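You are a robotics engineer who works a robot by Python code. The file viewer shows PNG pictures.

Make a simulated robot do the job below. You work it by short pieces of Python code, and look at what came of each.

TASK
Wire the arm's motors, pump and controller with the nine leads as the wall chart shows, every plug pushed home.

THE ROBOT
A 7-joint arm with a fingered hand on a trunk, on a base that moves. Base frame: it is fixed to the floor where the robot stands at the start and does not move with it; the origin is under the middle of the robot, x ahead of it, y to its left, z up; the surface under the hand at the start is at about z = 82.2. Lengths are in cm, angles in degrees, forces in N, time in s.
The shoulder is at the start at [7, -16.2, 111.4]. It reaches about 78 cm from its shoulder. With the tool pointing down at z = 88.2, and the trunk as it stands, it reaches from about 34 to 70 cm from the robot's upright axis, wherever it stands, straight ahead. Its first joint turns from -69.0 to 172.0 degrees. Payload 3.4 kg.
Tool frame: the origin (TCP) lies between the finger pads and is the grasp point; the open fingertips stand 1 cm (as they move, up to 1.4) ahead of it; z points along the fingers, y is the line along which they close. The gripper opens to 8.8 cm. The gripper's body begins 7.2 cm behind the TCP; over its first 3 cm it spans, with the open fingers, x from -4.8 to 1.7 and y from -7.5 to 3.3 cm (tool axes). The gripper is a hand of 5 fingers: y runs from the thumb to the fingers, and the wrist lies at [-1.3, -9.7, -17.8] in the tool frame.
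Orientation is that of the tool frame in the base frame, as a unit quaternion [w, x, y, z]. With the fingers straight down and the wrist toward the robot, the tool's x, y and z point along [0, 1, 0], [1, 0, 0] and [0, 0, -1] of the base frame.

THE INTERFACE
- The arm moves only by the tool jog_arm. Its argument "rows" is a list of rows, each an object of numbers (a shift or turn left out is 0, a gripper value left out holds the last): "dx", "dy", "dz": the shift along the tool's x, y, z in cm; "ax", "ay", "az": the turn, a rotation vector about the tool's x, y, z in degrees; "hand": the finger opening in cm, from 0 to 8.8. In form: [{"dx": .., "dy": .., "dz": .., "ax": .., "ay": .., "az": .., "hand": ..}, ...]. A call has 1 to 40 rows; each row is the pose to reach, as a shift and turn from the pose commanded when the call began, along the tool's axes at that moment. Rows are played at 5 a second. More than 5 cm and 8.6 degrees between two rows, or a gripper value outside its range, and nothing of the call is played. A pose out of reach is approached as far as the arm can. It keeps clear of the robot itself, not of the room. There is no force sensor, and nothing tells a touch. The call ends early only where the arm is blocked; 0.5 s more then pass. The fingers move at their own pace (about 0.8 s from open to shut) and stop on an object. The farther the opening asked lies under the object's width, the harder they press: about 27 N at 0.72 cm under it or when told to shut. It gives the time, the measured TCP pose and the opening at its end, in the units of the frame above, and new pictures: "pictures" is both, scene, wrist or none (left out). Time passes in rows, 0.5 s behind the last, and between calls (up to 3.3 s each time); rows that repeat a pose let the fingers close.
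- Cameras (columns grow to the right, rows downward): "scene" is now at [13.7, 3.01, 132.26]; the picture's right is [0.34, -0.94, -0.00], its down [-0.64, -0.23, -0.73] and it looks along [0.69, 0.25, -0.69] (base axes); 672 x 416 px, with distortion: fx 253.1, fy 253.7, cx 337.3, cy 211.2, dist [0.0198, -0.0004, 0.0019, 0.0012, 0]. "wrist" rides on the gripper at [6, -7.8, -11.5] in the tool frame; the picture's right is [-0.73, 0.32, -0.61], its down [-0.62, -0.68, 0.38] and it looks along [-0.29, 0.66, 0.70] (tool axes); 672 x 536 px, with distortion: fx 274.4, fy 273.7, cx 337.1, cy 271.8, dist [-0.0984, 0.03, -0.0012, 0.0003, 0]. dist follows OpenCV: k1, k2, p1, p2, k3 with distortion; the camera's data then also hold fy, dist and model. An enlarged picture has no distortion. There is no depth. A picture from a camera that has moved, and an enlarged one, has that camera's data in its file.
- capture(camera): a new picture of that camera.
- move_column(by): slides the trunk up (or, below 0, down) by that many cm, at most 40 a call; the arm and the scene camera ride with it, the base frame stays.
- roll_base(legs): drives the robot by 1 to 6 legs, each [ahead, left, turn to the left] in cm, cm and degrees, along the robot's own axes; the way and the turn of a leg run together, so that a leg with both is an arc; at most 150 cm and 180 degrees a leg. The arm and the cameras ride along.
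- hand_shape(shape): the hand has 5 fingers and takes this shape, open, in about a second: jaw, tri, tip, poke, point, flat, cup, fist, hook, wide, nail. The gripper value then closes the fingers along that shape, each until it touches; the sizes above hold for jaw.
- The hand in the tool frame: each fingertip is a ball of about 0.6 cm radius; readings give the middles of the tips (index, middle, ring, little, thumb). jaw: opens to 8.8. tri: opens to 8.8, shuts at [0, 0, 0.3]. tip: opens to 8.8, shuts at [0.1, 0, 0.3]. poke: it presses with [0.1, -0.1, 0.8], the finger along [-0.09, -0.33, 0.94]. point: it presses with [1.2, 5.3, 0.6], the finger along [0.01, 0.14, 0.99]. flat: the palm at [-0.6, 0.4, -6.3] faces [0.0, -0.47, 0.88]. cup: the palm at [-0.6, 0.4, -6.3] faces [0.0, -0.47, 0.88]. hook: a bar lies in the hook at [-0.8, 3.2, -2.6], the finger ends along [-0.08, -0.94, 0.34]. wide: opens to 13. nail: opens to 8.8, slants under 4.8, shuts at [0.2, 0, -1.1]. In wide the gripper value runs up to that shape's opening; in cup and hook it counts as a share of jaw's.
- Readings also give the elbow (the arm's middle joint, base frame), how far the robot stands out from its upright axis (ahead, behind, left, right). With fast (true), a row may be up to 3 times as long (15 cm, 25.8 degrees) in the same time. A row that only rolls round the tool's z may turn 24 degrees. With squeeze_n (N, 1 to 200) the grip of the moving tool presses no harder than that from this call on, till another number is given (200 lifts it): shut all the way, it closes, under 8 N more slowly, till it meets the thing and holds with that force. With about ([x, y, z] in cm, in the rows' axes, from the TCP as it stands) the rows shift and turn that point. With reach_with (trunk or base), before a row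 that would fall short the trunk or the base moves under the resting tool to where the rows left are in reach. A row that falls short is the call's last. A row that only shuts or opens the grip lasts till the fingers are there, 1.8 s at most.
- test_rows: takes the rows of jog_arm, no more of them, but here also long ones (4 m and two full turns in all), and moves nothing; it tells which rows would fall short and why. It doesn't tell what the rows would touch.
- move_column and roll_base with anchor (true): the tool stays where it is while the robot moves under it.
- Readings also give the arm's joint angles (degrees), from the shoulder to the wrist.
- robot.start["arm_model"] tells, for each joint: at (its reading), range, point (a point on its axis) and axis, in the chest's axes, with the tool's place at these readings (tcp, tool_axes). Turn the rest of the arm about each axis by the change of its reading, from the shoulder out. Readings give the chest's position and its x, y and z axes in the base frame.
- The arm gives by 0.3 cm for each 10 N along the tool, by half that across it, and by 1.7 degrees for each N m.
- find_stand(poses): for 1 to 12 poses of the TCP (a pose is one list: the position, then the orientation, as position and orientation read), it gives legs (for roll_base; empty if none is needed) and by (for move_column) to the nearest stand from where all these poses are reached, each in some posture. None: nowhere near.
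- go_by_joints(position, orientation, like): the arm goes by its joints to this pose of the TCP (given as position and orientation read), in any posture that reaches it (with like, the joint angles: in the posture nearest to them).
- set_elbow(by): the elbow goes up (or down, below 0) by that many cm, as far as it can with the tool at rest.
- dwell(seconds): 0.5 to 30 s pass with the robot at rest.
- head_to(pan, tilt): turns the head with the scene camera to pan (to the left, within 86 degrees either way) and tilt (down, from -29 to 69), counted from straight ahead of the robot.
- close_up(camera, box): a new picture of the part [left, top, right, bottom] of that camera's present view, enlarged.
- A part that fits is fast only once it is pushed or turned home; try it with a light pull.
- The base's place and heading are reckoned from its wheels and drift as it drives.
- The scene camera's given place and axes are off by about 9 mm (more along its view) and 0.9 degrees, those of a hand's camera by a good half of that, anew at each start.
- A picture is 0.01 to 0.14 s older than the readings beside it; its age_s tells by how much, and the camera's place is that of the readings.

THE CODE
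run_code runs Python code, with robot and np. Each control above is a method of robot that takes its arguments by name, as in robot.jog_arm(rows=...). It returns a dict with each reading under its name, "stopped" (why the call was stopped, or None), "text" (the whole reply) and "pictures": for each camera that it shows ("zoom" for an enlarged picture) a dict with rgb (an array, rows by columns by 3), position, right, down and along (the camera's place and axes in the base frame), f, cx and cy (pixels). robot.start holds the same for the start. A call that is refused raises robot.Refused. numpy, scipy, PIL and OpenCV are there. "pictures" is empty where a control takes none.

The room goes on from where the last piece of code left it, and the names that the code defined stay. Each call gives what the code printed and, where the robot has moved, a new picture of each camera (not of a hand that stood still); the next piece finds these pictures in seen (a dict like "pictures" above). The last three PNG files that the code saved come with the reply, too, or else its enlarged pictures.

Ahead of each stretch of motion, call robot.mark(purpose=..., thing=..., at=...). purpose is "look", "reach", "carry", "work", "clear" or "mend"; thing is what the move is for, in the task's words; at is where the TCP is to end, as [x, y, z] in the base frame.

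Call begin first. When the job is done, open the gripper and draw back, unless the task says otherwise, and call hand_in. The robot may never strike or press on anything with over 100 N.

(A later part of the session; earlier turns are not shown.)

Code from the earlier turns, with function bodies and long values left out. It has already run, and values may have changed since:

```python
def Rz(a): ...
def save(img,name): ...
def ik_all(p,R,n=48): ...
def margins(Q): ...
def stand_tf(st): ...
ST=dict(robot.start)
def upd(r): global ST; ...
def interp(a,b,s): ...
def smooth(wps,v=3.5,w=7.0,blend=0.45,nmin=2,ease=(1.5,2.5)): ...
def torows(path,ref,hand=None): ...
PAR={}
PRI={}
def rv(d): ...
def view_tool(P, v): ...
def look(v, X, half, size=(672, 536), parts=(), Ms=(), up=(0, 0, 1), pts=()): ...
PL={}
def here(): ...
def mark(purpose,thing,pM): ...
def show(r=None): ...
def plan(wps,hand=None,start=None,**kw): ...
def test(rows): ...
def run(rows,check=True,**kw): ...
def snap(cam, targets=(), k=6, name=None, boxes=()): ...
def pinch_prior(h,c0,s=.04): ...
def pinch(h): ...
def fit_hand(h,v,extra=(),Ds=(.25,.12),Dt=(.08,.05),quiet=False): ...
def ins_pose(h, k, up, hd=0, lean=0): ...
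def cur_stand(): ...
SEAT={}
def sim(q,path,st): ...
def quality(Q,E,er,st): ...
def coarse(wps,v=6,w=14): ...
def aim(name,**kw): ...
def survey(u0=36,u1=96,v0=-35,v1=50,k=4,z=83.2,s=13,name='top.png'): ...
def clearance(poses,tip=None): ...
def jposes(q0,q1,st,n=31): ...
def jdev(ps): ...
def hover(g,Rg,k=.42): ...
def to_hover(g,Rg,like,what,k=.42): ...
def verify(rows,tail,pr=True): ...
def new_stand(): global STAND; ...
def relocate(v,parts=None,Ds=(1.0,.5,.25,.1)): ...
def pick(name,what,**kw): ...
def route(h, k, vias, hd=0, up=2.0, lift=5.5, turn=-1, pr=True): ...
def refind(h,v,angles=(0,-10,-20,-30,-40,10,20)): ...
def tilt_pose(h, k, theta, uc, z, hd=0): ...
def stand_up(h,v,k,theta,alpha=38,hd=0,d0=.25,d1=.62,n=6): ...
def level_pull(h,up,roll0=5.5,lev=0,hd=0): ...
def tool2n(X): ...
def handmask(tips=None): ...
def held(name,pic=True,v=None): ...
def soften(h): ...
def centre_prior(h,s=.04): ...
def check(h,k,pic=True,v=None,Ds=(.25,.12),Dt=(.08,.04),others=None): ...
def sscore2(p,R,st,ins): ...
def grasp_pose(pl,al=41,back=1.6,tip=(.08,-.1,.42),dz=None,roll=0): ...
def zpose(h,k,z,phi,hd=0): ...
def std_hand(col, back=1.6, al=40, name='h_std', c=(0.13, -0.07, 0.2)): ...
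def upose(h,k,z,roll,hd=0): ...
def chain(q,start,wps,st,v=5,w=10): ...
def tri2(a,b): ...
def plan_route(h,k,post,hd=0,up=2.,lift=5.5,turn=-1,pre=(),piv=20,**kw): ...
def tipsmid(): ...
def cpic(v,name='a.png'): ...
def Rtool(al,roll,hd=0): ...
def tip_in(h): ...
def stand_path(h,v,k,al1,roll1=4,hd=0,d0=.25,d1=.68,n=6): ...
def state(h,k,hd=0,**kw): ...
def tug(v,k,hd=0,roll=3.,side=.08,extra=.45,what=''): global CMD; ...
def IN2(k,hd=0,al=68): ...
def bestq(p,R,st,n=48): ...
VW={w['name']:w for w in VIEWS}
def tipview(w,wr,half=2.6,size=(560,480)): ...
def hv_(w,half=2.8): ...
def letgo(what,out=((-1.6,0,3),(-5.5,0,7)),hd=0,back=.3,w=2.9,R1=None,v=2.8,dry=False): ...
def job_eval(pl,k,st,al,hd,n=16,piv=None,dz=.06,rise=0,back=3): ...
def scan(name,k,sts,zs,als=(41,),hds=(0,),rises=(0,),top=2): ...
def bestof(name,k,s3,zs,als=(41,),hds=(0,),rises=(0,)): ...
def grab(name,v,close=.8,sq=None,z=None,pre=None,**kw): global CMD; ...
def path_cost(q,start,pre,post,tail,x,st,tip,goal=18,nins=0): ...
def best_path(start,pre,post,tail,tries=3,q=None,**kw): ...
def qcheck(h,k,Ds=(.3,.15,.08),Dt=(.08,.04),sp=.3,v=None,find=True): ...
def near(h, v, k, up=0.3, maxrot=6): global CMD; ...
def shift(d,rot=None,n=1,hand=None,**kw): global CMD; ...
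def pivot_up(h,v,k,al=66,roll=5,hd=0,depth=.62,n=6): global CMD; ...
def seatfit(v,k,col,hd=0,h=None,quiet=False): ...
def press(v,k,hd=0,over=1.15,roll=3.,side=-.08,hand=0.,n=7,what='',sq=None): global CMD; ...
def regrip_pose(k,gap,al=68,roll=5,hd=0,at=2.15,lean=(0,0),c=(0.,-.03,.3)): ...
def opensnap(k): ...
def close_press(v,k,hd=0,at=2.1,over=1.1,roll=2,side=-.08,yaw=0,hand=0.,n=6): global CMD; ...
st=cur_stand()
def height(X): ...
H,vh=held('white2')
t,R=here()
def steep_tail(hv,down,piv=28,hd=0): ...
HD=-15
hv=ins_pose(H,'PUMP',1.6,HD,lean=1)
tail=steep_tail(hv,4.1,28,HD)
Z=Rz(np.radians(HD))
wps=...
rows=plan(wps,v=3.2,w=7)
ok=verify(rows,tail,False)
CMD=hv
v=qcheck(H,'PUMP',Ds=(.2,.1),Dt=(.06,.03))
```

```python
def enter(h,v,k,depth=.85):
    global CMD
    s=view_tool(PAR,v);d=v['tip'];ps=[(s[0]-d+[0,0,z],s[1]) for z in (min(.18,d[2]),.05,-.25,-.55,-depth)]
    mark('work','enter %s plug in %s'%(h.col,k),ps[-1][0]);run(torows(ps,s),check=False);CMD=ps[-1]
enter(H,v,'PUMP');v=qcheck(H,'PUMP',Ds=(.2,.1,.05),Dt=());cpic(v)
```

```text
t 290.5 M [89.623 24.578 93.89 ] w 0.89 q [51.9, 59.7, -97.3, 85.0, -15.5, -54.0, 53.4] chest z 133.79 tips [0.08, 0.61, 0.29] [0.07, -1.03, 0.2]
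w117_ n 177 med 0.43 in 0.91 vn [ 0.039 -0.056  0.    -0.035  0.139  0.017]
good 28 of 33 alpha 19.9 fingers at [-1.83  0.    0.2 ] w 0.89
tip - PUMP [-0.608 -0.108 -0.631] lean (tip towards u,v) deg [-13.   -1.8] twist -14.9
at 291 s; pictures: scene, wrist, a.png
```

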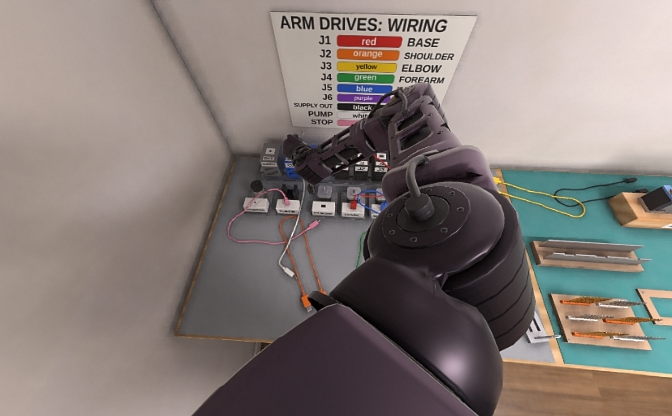

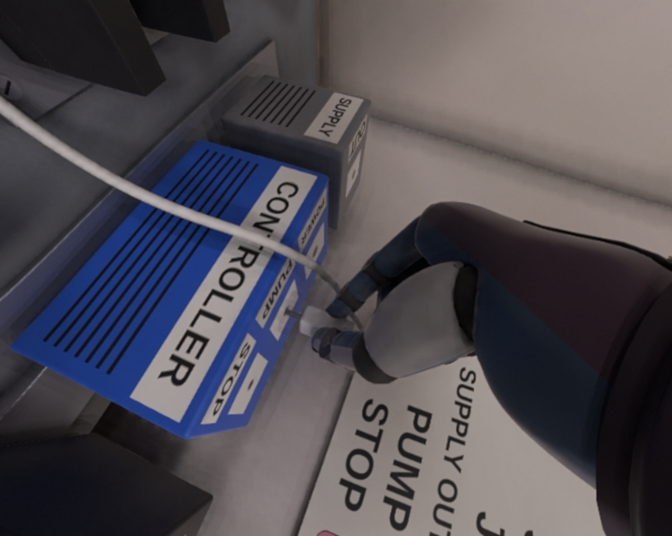

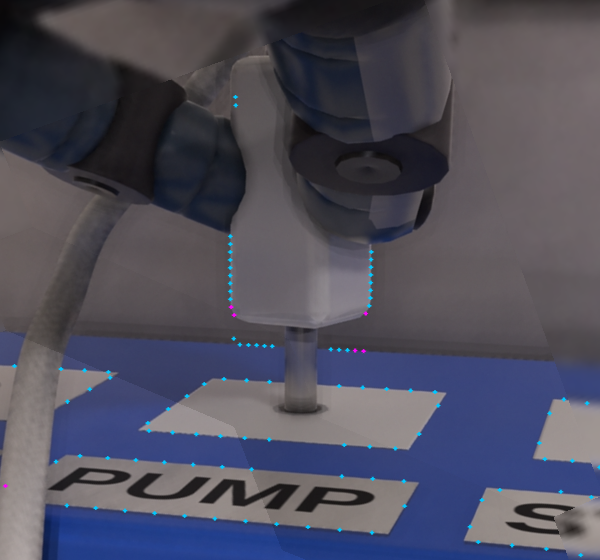

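```python
SOFT=True;v=state(H,'PUMP',HD-6)
```

```text
w118_ n 230 med 0.44 in 0.98 vn [ 0.053 -0.046 -0.003 -0.034  0.155 -0.043]
PUMP: gap 0.962 off [0.024 0.004] lean [-1.8 -0.2] points 44
fingers at [-1.58 -0.    0.13] defl [ 0.03 -0.02  0.04] w 0.89 [0.08, 0.61, 0.29] [0.07, -1.03, 0.2]
at 291 s; pictures: a.png
```

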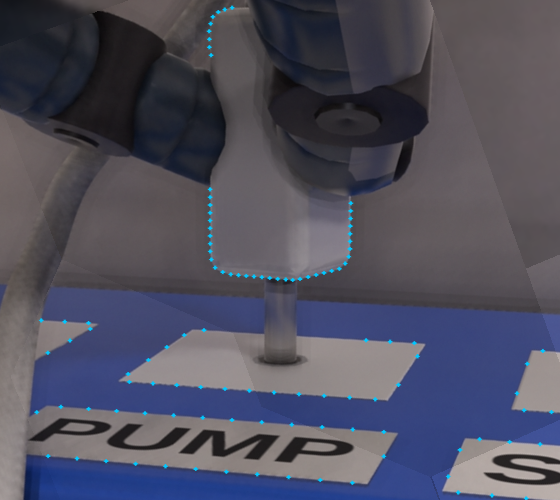

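```python
mark('work','enter white plug in PUMP',CMD[0]-[0,0,.55]);s=CMD
ps=[s,(s[0]+[-.05,0,-.3],s[1]),(s[0]+[-.07,0,-.58],rv(Z[:,0]*2)@s[1])];run(torows(ps,s,[.1,None,None]),check=False,squeeze_n=25);CMD=ps[-1];v=state(H,'PUMP',HD-6)
```

```text
t 291.6 M [89.478 24.445 93.45 ] w 0.55 q [51.8, 59.1, -99.2, 84.0, -18.3, -54.4, 57.9] chest z 134.07 tips [0.07, 0.65, 0.18] [0.06, -0.79, 0.08]
w119_ n 224 med 0.36 in 0.96 vn [-0.046  0.066 -0.011 -0.015  0.117 -0.029]
PUMP: gap 0.649 off [-0.042  0.027] lean [ 1.5 -0.8] points 41
fingers at [-1.56 -0.09  0.23] defl [-0.08 -0.04  0.2 ] w 0.55 [0.07, 0.65, 0.18] [0.06, -0.79, 0.08]
at 292 s; pictures: scene, wrist, a.png
```

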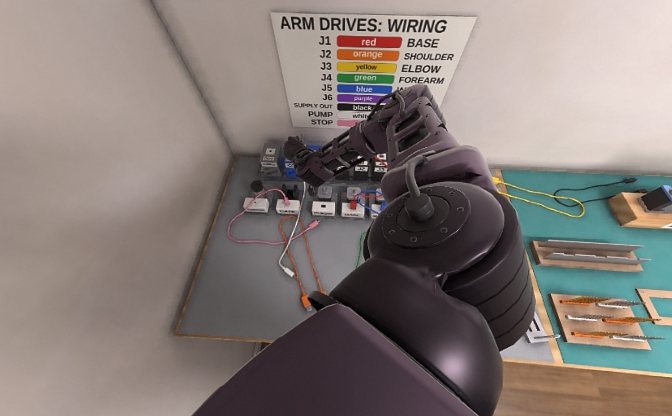

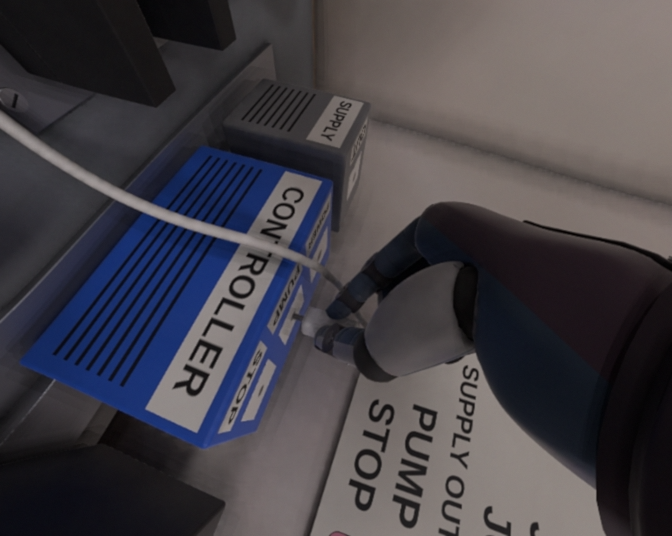

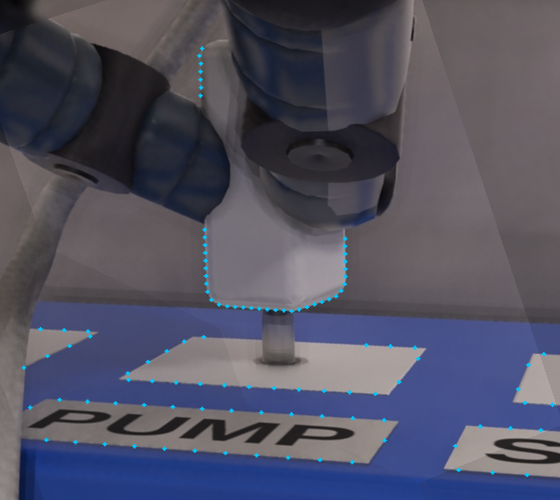

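```python
def twist(k): R=SEAT[k].local()[1];return np.degrees(np.arctan2(R[0,1],-R[1,1]))
def to_regrip(v,k,hd,al=68,roll=6,w=2.2,at=2.15,unload=None):
    global CMD
    s=CMD;t,R=view_tool(PAR,v);tg=regrip_pose(k,v['gap'],al,roll,hd,at,v['lean']*.5);u=max(0,(t-s[0])[2]) if unload is None else unload
    p1=(s[0]+[0,0,u],s[1]);mv=smooth([p1,tg],v=1.2,w=7.5);first=[p1,p1] if u>.3 else [p1]
    rows=torows(first+mv,s,[None]*(len(first)-1)+[w]+[None]*len(mv));print(test(torows(mv+[(tg[0]-[0,0,1.8],tg[1])],s)))
    mark('work','shift grip to the top of the %s plug in %s'%(SEAT[k].col,k),tg[0]);run(rows,squeeze_n=200);CMD=tg
HD=twist('PUMP');print(HD);to_regrip(v,'PUMP',HD)
```

```text
-16.279957148973963
every row is in reach
t 293.7 M [89.732 24.388 94.44 ] w 2.26 q [63.4, 68.3, -103.2, 79.3, 16.5, -14.9, 51.8] chest z 133.97 tips [0.01, 1.73, 0.39] [0.02, -1.83, 0.32]
at 294 s; pictures: scene, wrist
```

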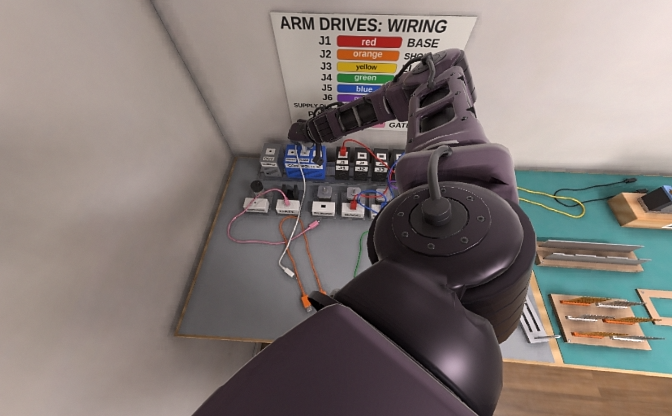

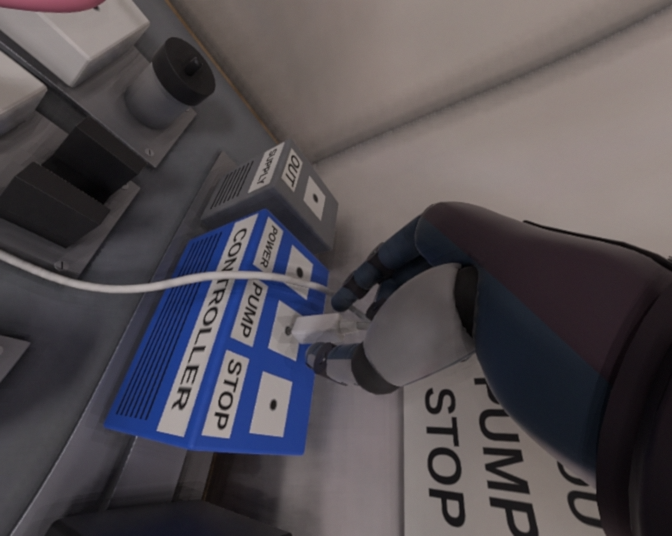

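```python
v=state(H,'PUMP',HD,v=opensnap('PUMP'));print(twist('PUMP'))
```

```text
w120_ n 258 med 0.44 in 0.84 vn [-0.05  -0.005 -0.019 -0.042 -0.017 -0.059]
PUMP: gap 0.705 off [ 0.005 -0.037] lean [-2.9  0.4] points 57
fingers at [-2.2  -0.06  0.09] defl [0.13 0.   0.17] w 2.26 [0.01, 1.73, 0.39] [0.02, -1.83, 0.32]
-15.259350021014763
at 294 s; pictures: a.png
```

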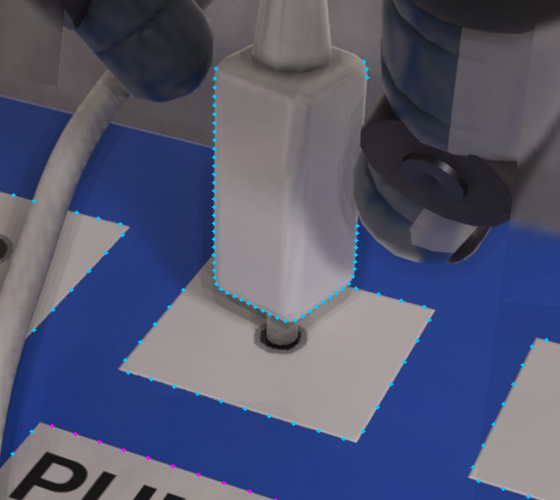

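```python
def close_press(v,k,hd=0,at=2.1,over=1.1,roll=2,side=-.08,yaw=0,pitch=0,hand=0.,n=6,cz=.03):
    global CMD
    s=view_tool(PAR,v);P,RP=SEAT[k].local();f=v['fing'];Z=Rz(np.radians(hd));c=tipsmid()
    R=rv([0,0,yaw])@rv(Z[:,1]*pitch)@s[1];a=(s[0]+s[1]@c-R@c+RP@np.array([-at-f[0],-f[1],-f[2]+cz]),R);fix=np.r_[np.radians(v['lean'])*(at+v['gap']+.4),0];tot=v['gap']+over
    ps=[a,a,(a[0]+fix,a[1])] if np.linalg.norm(fix)>.1 else [a,a];hs=[None,hand]+[None]*(len(ps)-2)
    if np.hypot(yaw,pitch)>4: ps=[interp(s,a,.6)]+ps;hs=[None]+hs
    for q in np.arange(1,n+1)/n:
        g=np.clip((q*tot-(v['gap']-.5))/1.1,0,1);ps.append((a[0]+fix+Z@[0,side*g,-tot*q],rv(Z[:,0]*roll*g)@a[1]));hs.append(None)
    mark('work','press %s plug home in %s'%(SEAT[k].col,k),ps[-1][0]);run(torows(ps,s,hs),squeeze_n=200);CMD=ps[-1]
close_press(v,'PUMP',HD,pitch=6,over=1.15,cz=0);v=state(H,'PUMP',HD+10);print(twist('PUMP'))
```

```text
t 297.3 M [89.302 24.143 93.27 ] w 0.35 q [59.1, 67.3, -100.3, 73.4, 21.6, -5.8, 50.5] chest z 133.85 tips [0.09, 0.97, 0.4] [-0.29, -0.74, 0.12]
w121_ n 248 med 0.40 in 0.85 vn [ 0.015  0.002  0.06  -0.041  0.013 -0.097]
PUMP: gap -0.017 off [0.004 0.007] lean [-0.2  0.2] points 32
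fingers at [-1.89  0.04  0.23] defl [-0.27 -0.02  0.78] w 0.35 [0.09, 0.97, 0.4] [-0.29, -0.74, 0.12]
-10.166259591267508
at 297 s; pictures: scene, wrist, a.png
```

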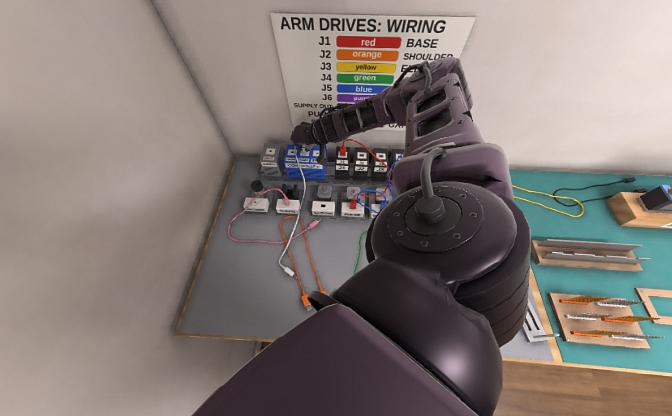

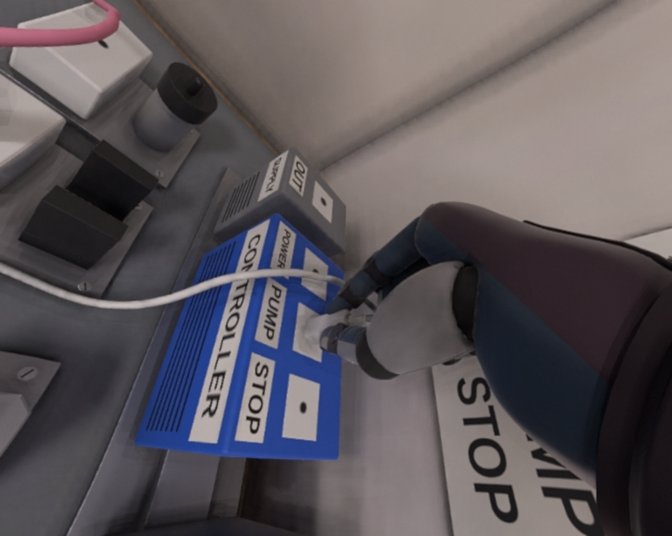

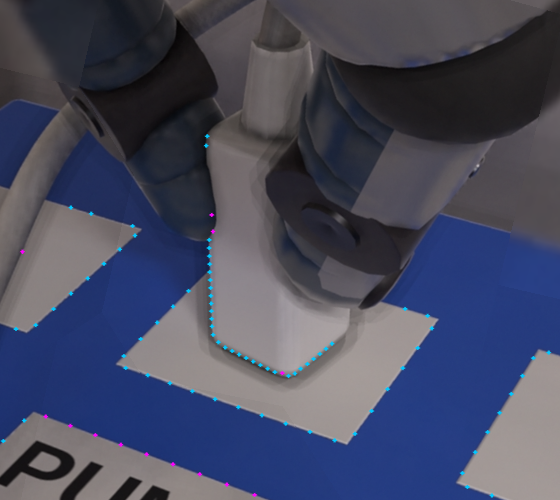

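```python
tug(v,'PUMP',HD,roll=2,side=.05,extra=.35,what='white');v=state(H,'PUMP',HD+5);vS=survey(36,96,-15,52,k=5,s=15,z=82.8)
```

```text
t 298.3 M [89.372 24.268 93.42 ] w 0.29 q [68.5, 67.0, -111.8, 74.8, 27.2, -6.6, 48.7] chest z 133.93 tips [0.06, 0.94, 0.36] [-0.19, -0.62, 0.11]
w122_ n 264 med 0.55 in 0.81 vn [ 0.001 -0.075  0.09  -0.024 -0.056 -0.103]
PUMP: gap 0.029 off [-0.001 -0.005] lean [-1.4  0.3] points 39
fingers at [-2.11 -0.05  0.16] defl [-0.14 -0.06 -0.25] w 0.29 [0.06, 0.94, 0.36] [-0.19, -0.62, 0.11]
s123_ n 792 med 0.08 in 0.97 vn [-0.007  0.007 -0.012  0.031 -0.001 -0.003]
at 298 s; pictures: scene, wrist, a.png, top.png
```

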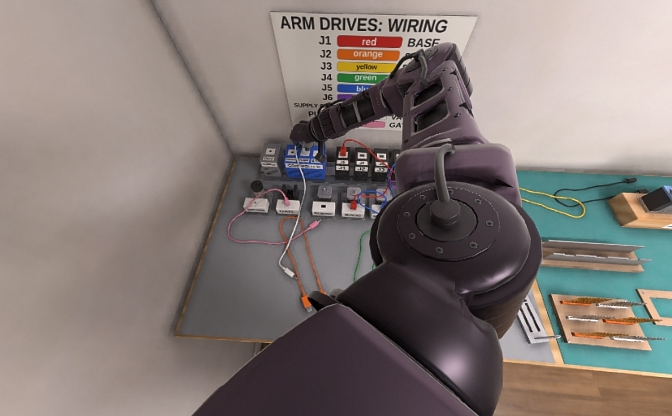

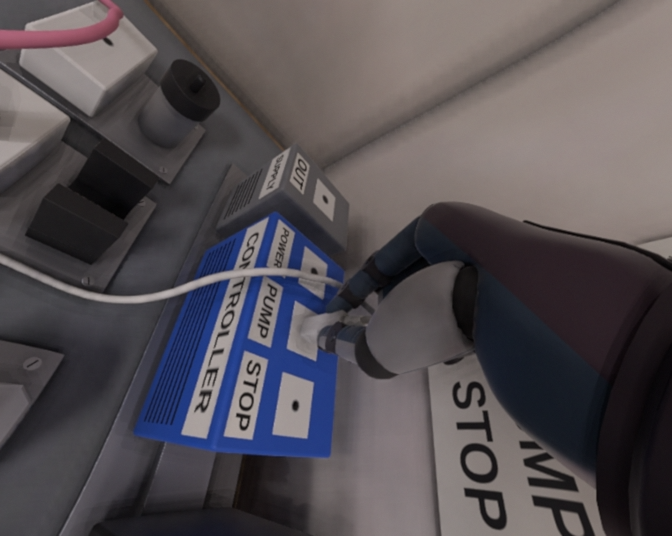

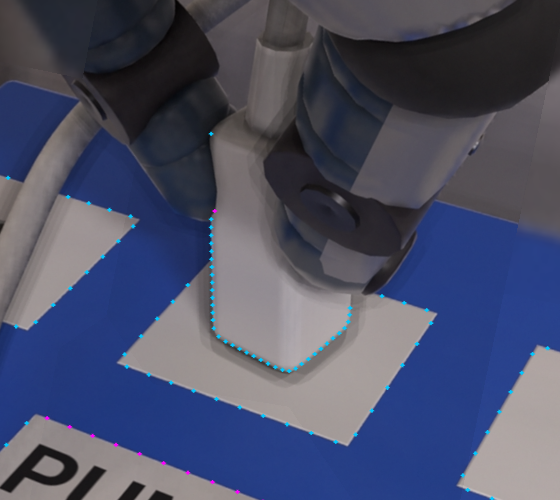

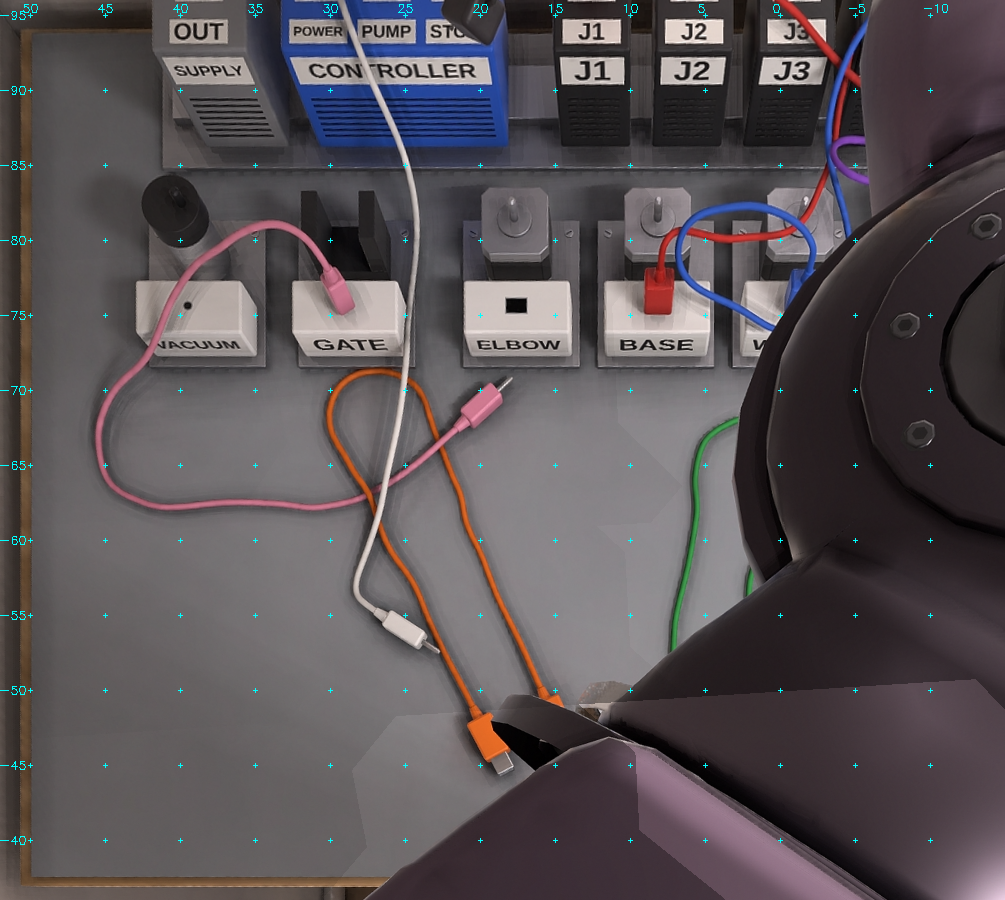

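```python
def job_eval(pl,k,st,al,hd,n=16,piv=None,dz=.06,rise=0,back=3):
    g,Rg=grasp_pose(pl,al=al,dz=dz);Rs,o=stand_tf(st);Q,E=ik_all(Rs.T@(g-o),Rs.T@Rg,n)
    if len(Q)==0: return -99,None,None,None
    hv=ins_pose(std_hand(pl.col,1.7,al,'h_nom'),k,2.,hd);Z=Rz(np.radians(hd));tail=steep_tail(hv,4.4,(68-al) if piv is None else piv,hd)[:6];st2=tuple(st[:3])+(st[3]+rise,)
    m0=np.minimum(np.minimum(margins(Q),Q[:,3]-20),3*(E[:,2]+st[3]-100));best=(-99,None,None,None);a=(g+[0,0,max(5.5,rise)],Rg);b=(hv[0]+Z@[-back,0,2],hv[1])
    for i in np.argsort(-m0)[:14]:
        if m0[i]<max(8,best[0]): break
        Qs,m,ix,ps=chain(Q[i],(g+[0,0,rise],Rg),[a,b,hv]+tail,st2,6,12);mm=min(m.min(),m0[i],Qs[:,3].min()-15)
        if mm>best[0]: best=(mm,Q[i],Qs[ix[2]],m.round())
    return best
def scan(name,k,sts,zs,als=(41,),hds=(0,),rises=(0,),top=2,n=16):
    out=[]
    for s3 in sts:
        o2=[(lambda r:(r[0],s3,z,al,hd,rise,r))(job_eval(PL[name],k,tuple(s3)+(z,),al,hd,n=n,rise=rise)) for z in zs for al in als for hd in hds for rise in rises if z+rise<=145]
        o2.sort(key=lambda o:-o[0]);out+=o2
        for o in o2[:top]:
            if o[0]>-90: print(name,k,round(o[0]),np.round(o[1]),*o[2:6],o[6][1].round(),o[6][2].round())
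    return out
st=cur_stand();o1=scan('orange1','SHOULDER',[st[:3]],(134,137,140,143),(33,41),rises=(0,6),top=5,n=24);o2=scan('orange1','J2',[st[:3]],(134,137,140),(33,41),top=4,n=24)
```

```text
orange1 SHOULDER 10 [24.  6. 55.] 140 41 0 0 [  46.   36. -127.   66.    3.   37.   79.] [-25.  74. -72.  81. -83. -66. 112.]
orange1 SHOULDER 8 [24.  6. 55.] 134 41 0 6 [  57.   44. -132.   85.    0.   29.   83.] [-20.  74. -78.  81. -81. -68. 113.]
orange1 SHOULDER 8 [24.  6. 55.] 137 41 0 6 [  41.   45. -110.   76.  156.  -35.  -82.] [-13.  68. -85.  72.  99.  68. -64.]
orange1 SHOULDER 6 [24.  6. 55.] 143 33 0 0 [ 16.  38. -71.  65. 118. -42. -73.] [-43.  20.  31.  68. -24.  35. -16.]
orange1 SHOULDER 6 [24.  6. 55.] 143 41 0 0 [  34.   33. -108.   53.  -16.   44.   87.] [-23.  68. -70.  72. -86. -63. 115.]
orange1 J2 23 [24.  6. 55.] 140 33 0 0 [  6.  39. -50.  76.  98. -51. -60.] [-27.  47.   9.  79.  -8.   3.  -7.]
orange1 J2 22 [24.  6. 55.] 140 41 0 0 [ 10.  36. -52.  66. 107. -58. -64.] [-29.  57.   2.  79.  -1.   1.   1.]
orange1 J2 17 [24.  6. 55.] 137 33 0 0 [ -4.  35. -31.  85.  84. -62. -53.] [-33.  50.  13.  86.  28.  -2. -40.]
orange1 J2 14 [24.  6. 55.] 134 33 0 0 [ -6.  37. -28.  93.  82. -65. -47.] [-37.  51.  19.  92.  33.  -6. -44.]
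at 298 s; pictures: none, as the robot has not moved
```

```python
letgo('white plug in PUMP',out=((-1.8,0,2.8),(-8,0,6)),hd=HD,w=2.9,back=.25)
go,Rgo=grasp_pose(PL['orange1'],al=41,back=1.7);hp=hover(go,Rgo,.35);mark('reach','orange lead, left plug',hp)
upd(robot.move_column(by=5.7));show();st=cur_stand();q=np.array(ST['joint angles'])
Rs,o=stand_tf(st);Q,E=ik_all(Rs.T@(hp-o),Rs.T@Rgo,96)
for like in ([46,36,-127,66,3,37,79.],[30,40,-100,70,-15,40,85.]):
    i=np.abs(Q-like).sum(1).argmin();ps=jposes(q,Q[i],st);print(Q[i].round(),margins(Q)[i].round(),clearance(ps)[::3].round(0),np.round(jdev(ps),1))
    Qd,md,ix,_=chain(Q[i],(hp,Rgo),[(go,Rgo)],st,2,5);hvn=ins_pose(std_hand('orange',1.7,40,'h_nom'),'SHOULDER',1.6)
    b=best_path((go,Rgo),[(go+[0,0,5],Rgo)],[(hvn[0]+[-4,0,2],hvn[1]),hvn],steep_tail(hvn,4.1,28),q=Qd[-1],tip=(2.3,-.2,2.3),nins=3,tries=2)
```

```text
margin 33.0 [  76.   74. -110.  102.   24.  -28.   51.] every row is in reach
t 300.9 M [81.907 26.495 99.53 ] w 3.06 q [77.8, 74.2, -112.5, 102.4, 23.5, -28.0, 52.4] chest z 133.83 tips [0.02, 2.09, 0.35] [0.02, -2.05, 0.27]
t 302.2 M [ 81.86   26.478 105.18 ] w 3.06 q [79.0, 74.3, -113.7, 102.5, 23.8, -27.8, 52.5] chest z 139.37 tips [0.02, 2.09, 0.35] [0.02, -2.05, 0.27]
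[  56.   46. -133.   82.    1.   34.   80.] 14.0 [14. 12.  8.  6.  4.  6.  7.  6.  5.  4.  4.] [ 6.2 40.2  0. ]
11.2 14 4.0 [-39.  72. -52.  81.  93.  62. -70.] [[47.0, 20.0, 88.0], [51.0, 6.0, 92.0], [61.0, -0.0, 92.0], [70.0, -10.0, 92.0], [74.0, -10.0, 90.0]]
14.1 12 3.9 [-26.  74. -70.  81.  98.  67. -69.] [[47.0, 20.0, 88.0], [53.0, 9.0, 91.0], [64.0, -1.0, 90.0], [70.0, -10.0, 92.0], [74.0, -10.0, 90.0]]
[  48.   50. -118.   82.  -19.   35.   94.] 29.0 [14. 12. 10.  7.  5.  8.  8.  7.  5.  4.  4.] [ 6.6 40.7  0. ]
12.4 16 3.6 [-44.  70. -45.  81.  90.  59. -70.] [[47.0, 20.0, 88.0], [56.0, 7.0, 92.0], [62.0, -1.0, 90.0], [70.0, -10.0, 92.0], [74.0, -10.0, 90.0]]
11.5 16 3.8 [-41.  71. -49.  81.  92.  61. -70.] [[47.0, 20.0, 88.0], [57.0, 3.0, 90.0], [63.0, -3.0, 91.0], [70.0, -10.0, 92.0], [74.0, -10.0, 90.0]]
at 302 s; pictures: scene, wrist
```

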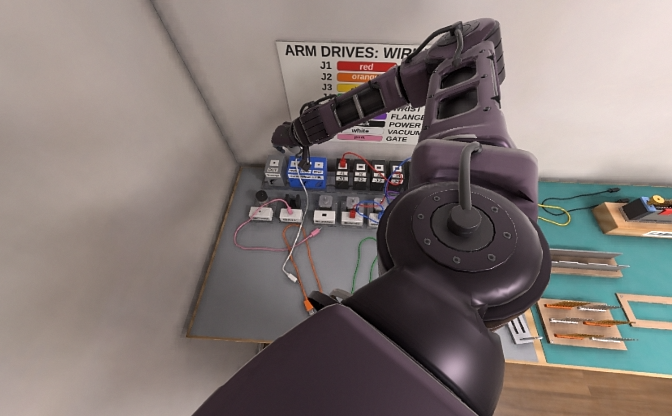

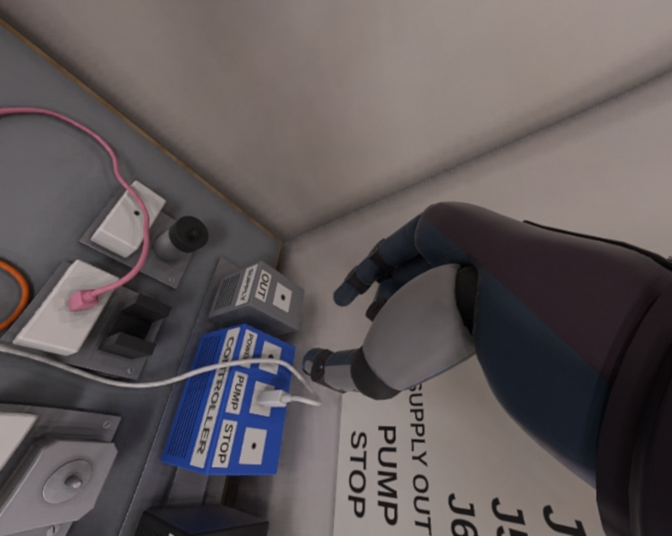

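```python
to_hover(go,Rgo,np.array([48,50,-118,82,-19,35,94.]),'orange lead, left plug',k=.35);
```

```text
[  49.   50. -119.   82.  -17.   35.   93.] clear 3.8 dev,len,sink [ 6.6 40.6  0. ]
t 304.0 M [49.574 17.819 88.33 ] w 3.06 q [49.9, 49.3, -120.9, 81.9, -14.7, 34.5, 91.5] chest z 139.58 tips [0.02, 2.09, 0.35] [0.02, -2.05, 0.27]
at 304 s; pictures: scene, wrist
```

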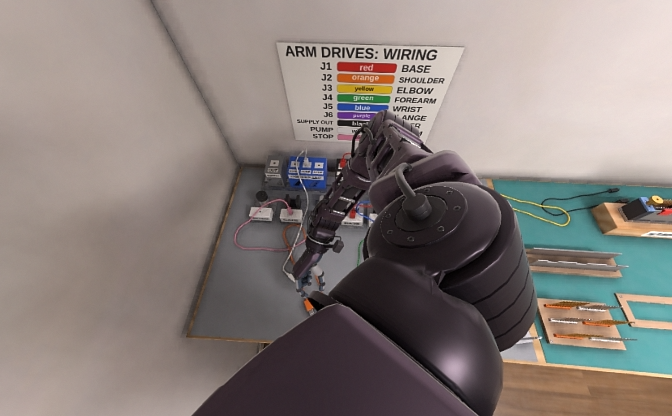

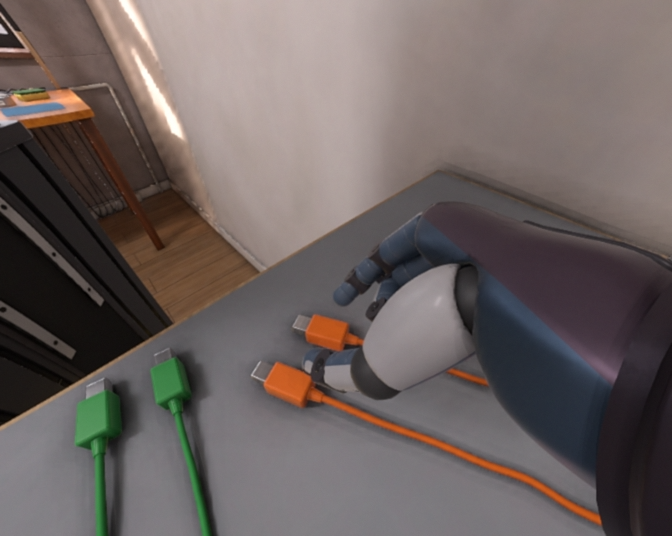

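```python
va=aim('orange1',Ds=(.5,.25,.12,.08))
```

```text
orange1 at [45.761 18.658 82.915] heading -152.1 pitch -0.0 roll 0.2 n 63 med 0.07 in 1.00
at 304 s; pictures: a.png
```

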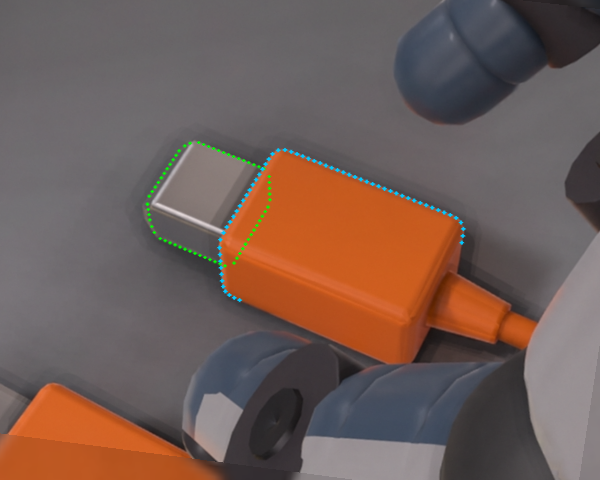

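```python
mark('reach','orange lead, left plug',go);grab('orange1',va,close=.6,z=83.2,al=41,back=1.75,tip=(.08,-.06,.3),pre=2.8)
H,vh=held('orange1');p,Rp=H.local();print('fingers at',Rp.T@(tipsmid()-p))
HD=0;hv=ins_pose(H,'SHOULDER',1.8,lean=1);t,R=here();tail=steep_tail(hv,4.2,28)
b=best_path((t,R),[(t+[0,0,5],R)],[(hv[0]+[-5,-1,2],hv[1]),hv],tail,tip=(2.3,-.2,2.3),nins=3,tries=3)
rows=plan(b[4],v=3.2,w=7);print(len(rows));ok=verify(rows,tail,False)
```

```text
t 306.6 M [47.361 19.509 83.19 ] w 1.94 q [41.7, 39.4, -116.4, 67.0, -11.8, 37.4, 87.9] chest z 139.68 tips [1.01, 1.06, 0.29] [-0.13, -1.2, 0.14]
in hand: pinch [ 0.222 -0.06   0.355] tip [ 2.336 -0.452  2.226] axis [ 0.742 -0.137  0.656] alpha 41.5 wide [-0.162 -0.987 -0.024] sd [0.012 0.017 0.026 0.886 0.598 0.709]
w125_ n 66 med 0.07 in 1.00 vn [0. 0. 0. 0. 0. 0.]
fingers at [-1.529 -0.023  0.248]
12.8 13 3.9 [-45.  67. -42.  78.  88.  62. -60.] [[47.0, 20.0, 88.0], [57.0, 12.0, 92.0], [67.0, -1.0, 91.0], [69.0, -11.0, 93.0], [74.0, -10.0, 91.0]]
18.2 9 3.8 [-39.  69. -51.  78.  91.  65. -60.] [[47.0, 20.0, 88.0], [59.0, 6.0, 90.0], [69.0, -3.0, 91.0], [69.0, -11.0, 93.0], [74.0, -10.0, 91.0]]
14.5 12 3.8 [-46.  66. -39.  78.  86.  61. -60.] [[47.0, 20.0, 88.0], [51.0, 13.0, 90.0], [61.0, 3.0, 93.0], [69.0, -11.0, 93.0], [74.0, -10.0, 91.0]]
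20
end [-40.  69. -49.  78.  90.  64. -60.] margin 11.0 max step 9.0
every row is in reach
at 307 s; pictures: scene, wrist, a.png
```

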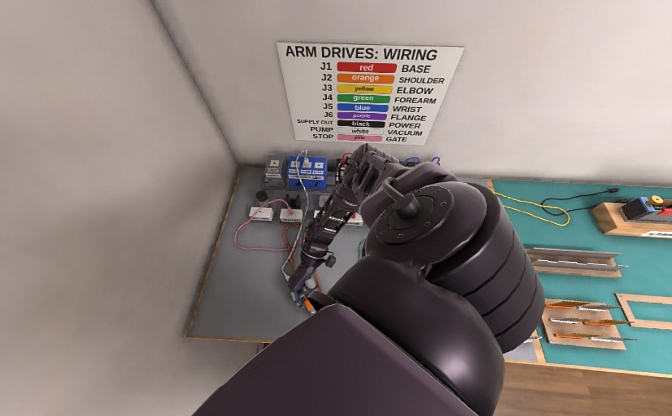

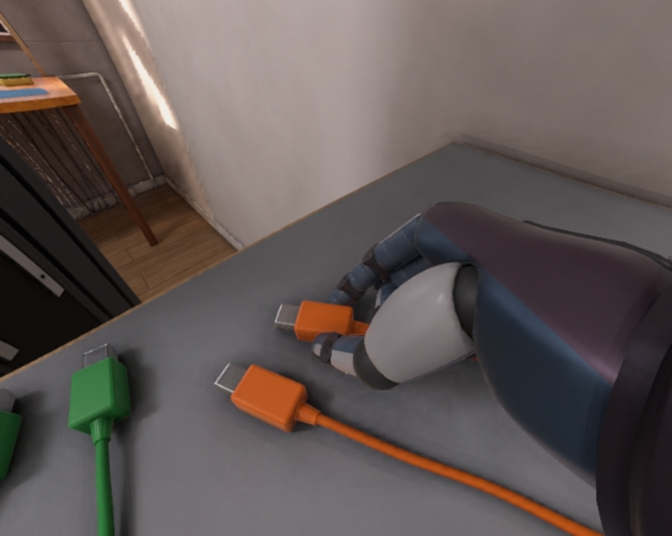

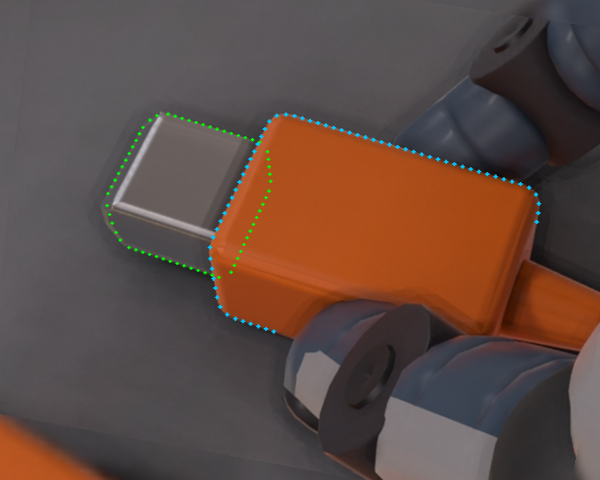

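```python
t,R=here();v=snap('wrist',[t,t+R@np.array([0,1.5,-2.5])],k=5);print(ST['fingertips'],ST['gripper_width'],ST['clock'])
save(np.hstack([hv_(v,4),hv_(VW['w59_'],4)]),'a.png')
vs=snap('scene',[t+[2,0,2]],k=8);save(look(vs,t+[2,0,2],7,(600,520),pts=[t+R@np.array(f) for f in ST['fingertips']]),'b.png')
```

```text
[[1.01, 1.06, 0.29], [-0.71, -0.29, -4.45], [-2.12, -0.61, -4.99], [-3.03, -0.72, -5.49], [-0.13, -1.2, 0.14]] 1.94 306.6
at 307 s; pictures: a.png, b.png
```

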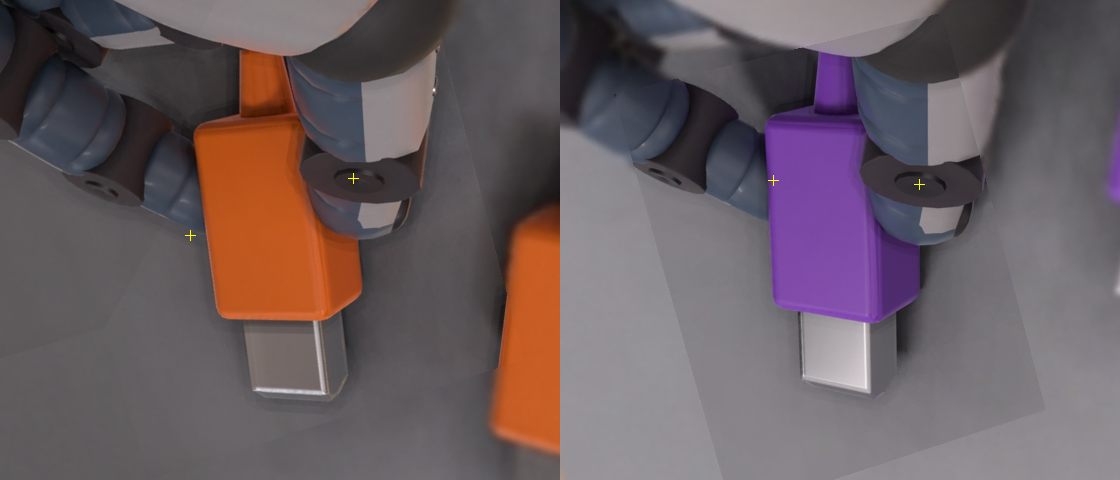

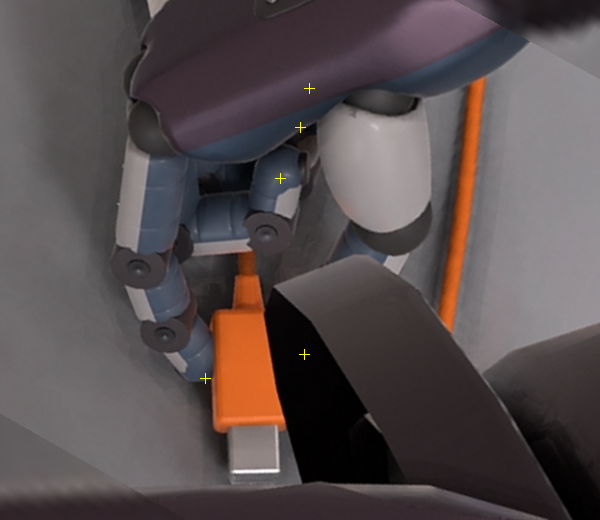

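```python
t,R=here();mark('carry','orange lead to SHOULDER',hv[0]);run(plan([(t+[.3,0,5],R)],v=2.2));print(ST['fingertips'])
def inhand(h,pic='a.png'):
    t,R=here();p,Rp=h.local();m=tipsmid();v=snap('wrist',[t+R@(p-Rp[:,0]*.4)]);v['mask']=handmask();c0=pinch(h)
    h.R0=Rp;PAR[h.pn][3:]=0;PRI[h.pn]=(PAR[h.pn].copy(),np.array([.5,.5,.5,6,10,8]))
    def cen(P): p,R=h.local(P);return np.array([((m-p)@R[:,1])/.06])
    Mh=fit_hand(h,v,extra=[pinch_prior(h,c0,.3),(cen,[h.pn])],Ds=(.35,.2,.1),Dt=(.08,.04));p,Rp=h.local();print('fingers at',(Rp.T@(m-p)).round(2))
    save(look(v,t+R@np.array([.8,0,1.1]),3.5,(600,480),Ms=Mh),pic);return v
v=inhand(H)
```

```text
t 308.5 M [47.796 19.669 88.09 ] w 1.41 q [50.3, 46.5, -121.0, 82.6, -14.7, 31.6, 93.4] chest z 139.63 tips [0.1, 1.21, 0.27] [-0.21, -1.2, 0.05]
[[0.1, 1.21, 0.27], [-0.72, -0.22, -4.92], [-2.07, -0.38, -5.44], [-3.08, -0.42, -5.87], [-0.21, -1.2, 0.05]]
in hand: pinch [ 0.1   -0.045  0.369] tip [ 2.206 -0.422  2.252] axis [ 0.739 -0.132  0.661] alpha 41.8 wide [-0.15  -0.988 -0.03 ] sd [0.008 0.014 0.023 0.856 0.321 0.648]
w128_ n 87 med 0.11 in 0.94 vn [0. 0. 0. 0. 0. 0.]
fingers at [-1.86 -0.02  0.05]
at 308 s; pictures: scene, wrist, a.png
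```

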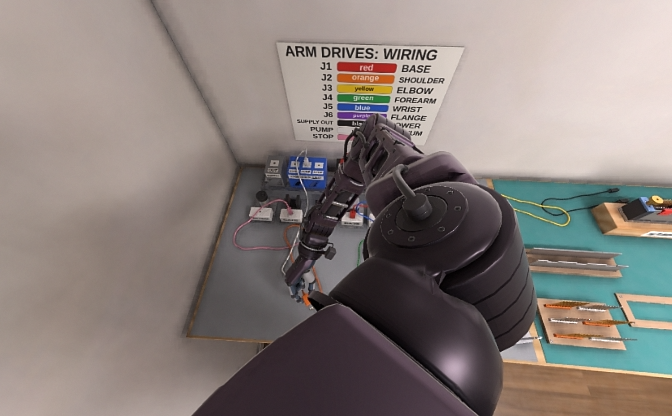

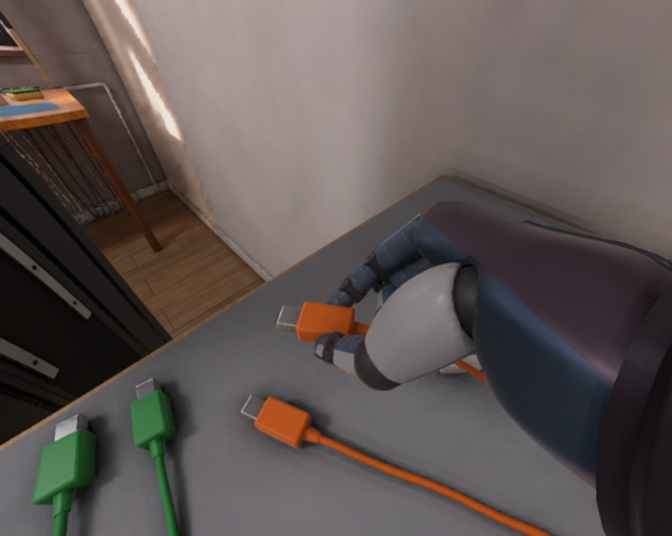

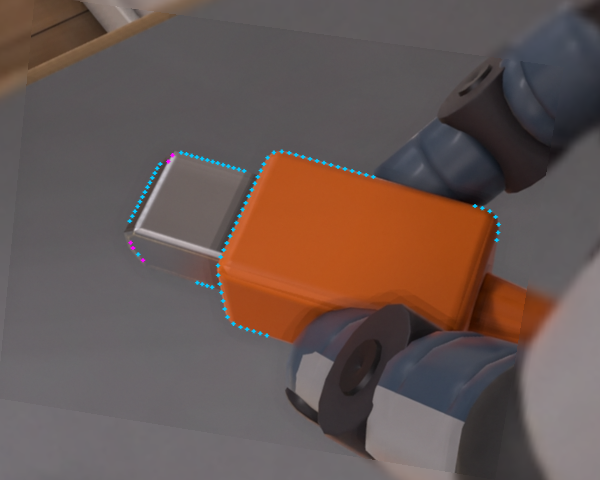

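```python
def steep_tail(hv,down,piv=28,hd=0):
    R=hv[1];Z=Rz(np.radians(hd));a=hv[0]-[0,0,down-1.7];R2=Rtool(np.degrees(np.arcsin(-R[2,2]))+piv,7,hd);b=a-[0,0,1.3]
    return [(a,R)]+[interp((a,R),(a,R2),s) for s in (.25,.5,.75,1)]+[(b,R2),(b+Z@[-1.6,0,4],R2),(b+Z@[-5,0,7.5],R2)]
hv=ins_pose(H,'SHOULDER',1.8,lean=1);hv=(hv[0],rv([-2,0,0])@hv[1]);t,R=here();tail=steep_tail(hv,4.2,28)
b=best_path((t,R),[],[(hv[0]+[-5,-1.5,2],hv[1]),hv],tail,tip=(2.3,-.2,2.3),nins=3,tries=3,gens=14)
rows=plan(b[4],v=3.0,w=7);print(len(rows));ok=verify(rows,tail)
```

```text
12.0 13 3.5 [-43.  69. -46.  80.  90.  62. -62.] [[58.0, 10.0, 90.0], [64.0, -3.0, 90.0], [69.0, -11.0, 93.0], [74.0, -10.0, 91.0]]
12.2 14 3.7 [-44.  69. -44.  80.  89.  61. -62.] [[52.0, 8.0, 91.0], [59.0, 1.0, 90.0], [69.0, -11.0, 93.0], [74.0, -10.0, 91.0]]
14.0 13 3.8 [-44.  69. -43.  80.  89.  61. -62.] [[59.0, 6.0, 89.0], [65.0, -5.0, 91.0], [69.0, -11.0, 93.0], [74.0, -10.0, 91.0]]
19
   [  49.   49. -120.   84.  -15.   30.   91.]
   [  33.   67. -102.   91.   -7.   25.   66.]
   [ -2.  78. -73.  95.  27.  23.  21.]
   [-31.  81. -56.  98.  77.  33. -32.]
   [-40.  79. -57.  97.  93.  54. -56.]
   [-43.  73. -56.  89.  95.  71. -67.]
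   [-37.  71. -55.  80.  93.  65. -62.]
   [-22.  71. -65.  60.  59.  52. -12.]
end [-37.  71. -55.  80.  93.  65. -62.] margin 10.0 max step 10.0
every row is in reach
at 308 s; pictures: scene, wrist
```

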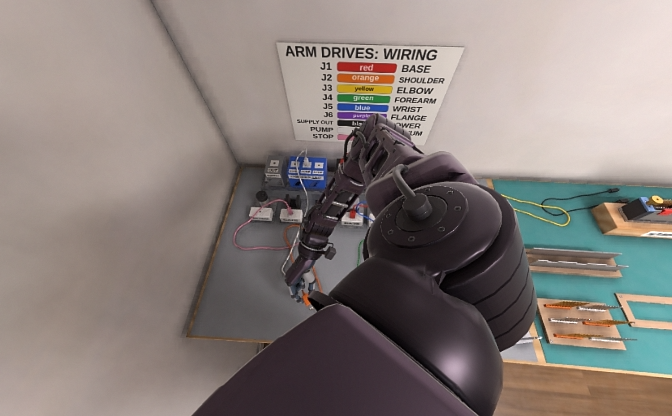

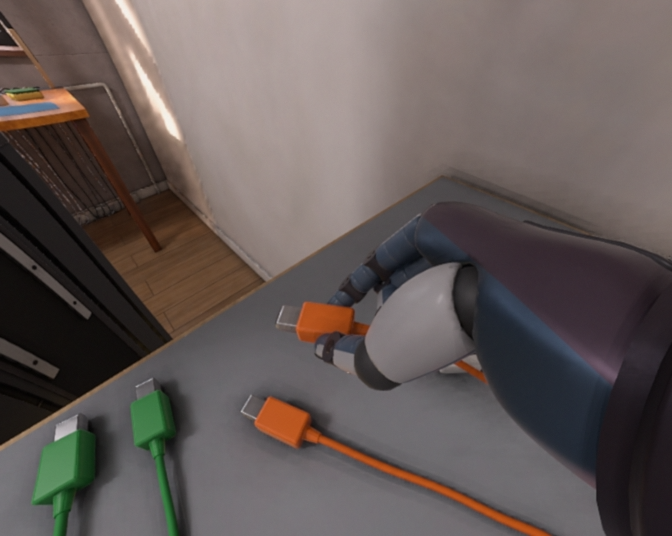

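```python
mark('carry','orange lead to SHOULDER',hv[0]);run(rows,check=False);CMD=hv;SOFT=False
v=qcheck(H,'SHOULDER');cpic(v)
```

```text
t 313.5 M [73.954 -9.753 90.55 ] w 1.36 q [-38.3, 70.8, -52.4, 79.9, 92.5, 63.6, -61.8] chest z 139.58 tips [0.1, 1.21, 0.27] [-0.19, -1.08, 0.08]
w129_ n 160 med 0.34 in 0.93 vn [0.013 0.069 0.033 0.084 0.006 0.015]
good 103 of 107 alpha 39.9 fingers at [-1.91 -0.07 -0.02] w 1.36
tip - SHOULDER [-0.009  0.27   1.702] lean (tip towards u,v) deg [-2.8  2.8] twist -4.7
at 315 s; pictures: scene, wrist, a.png
```

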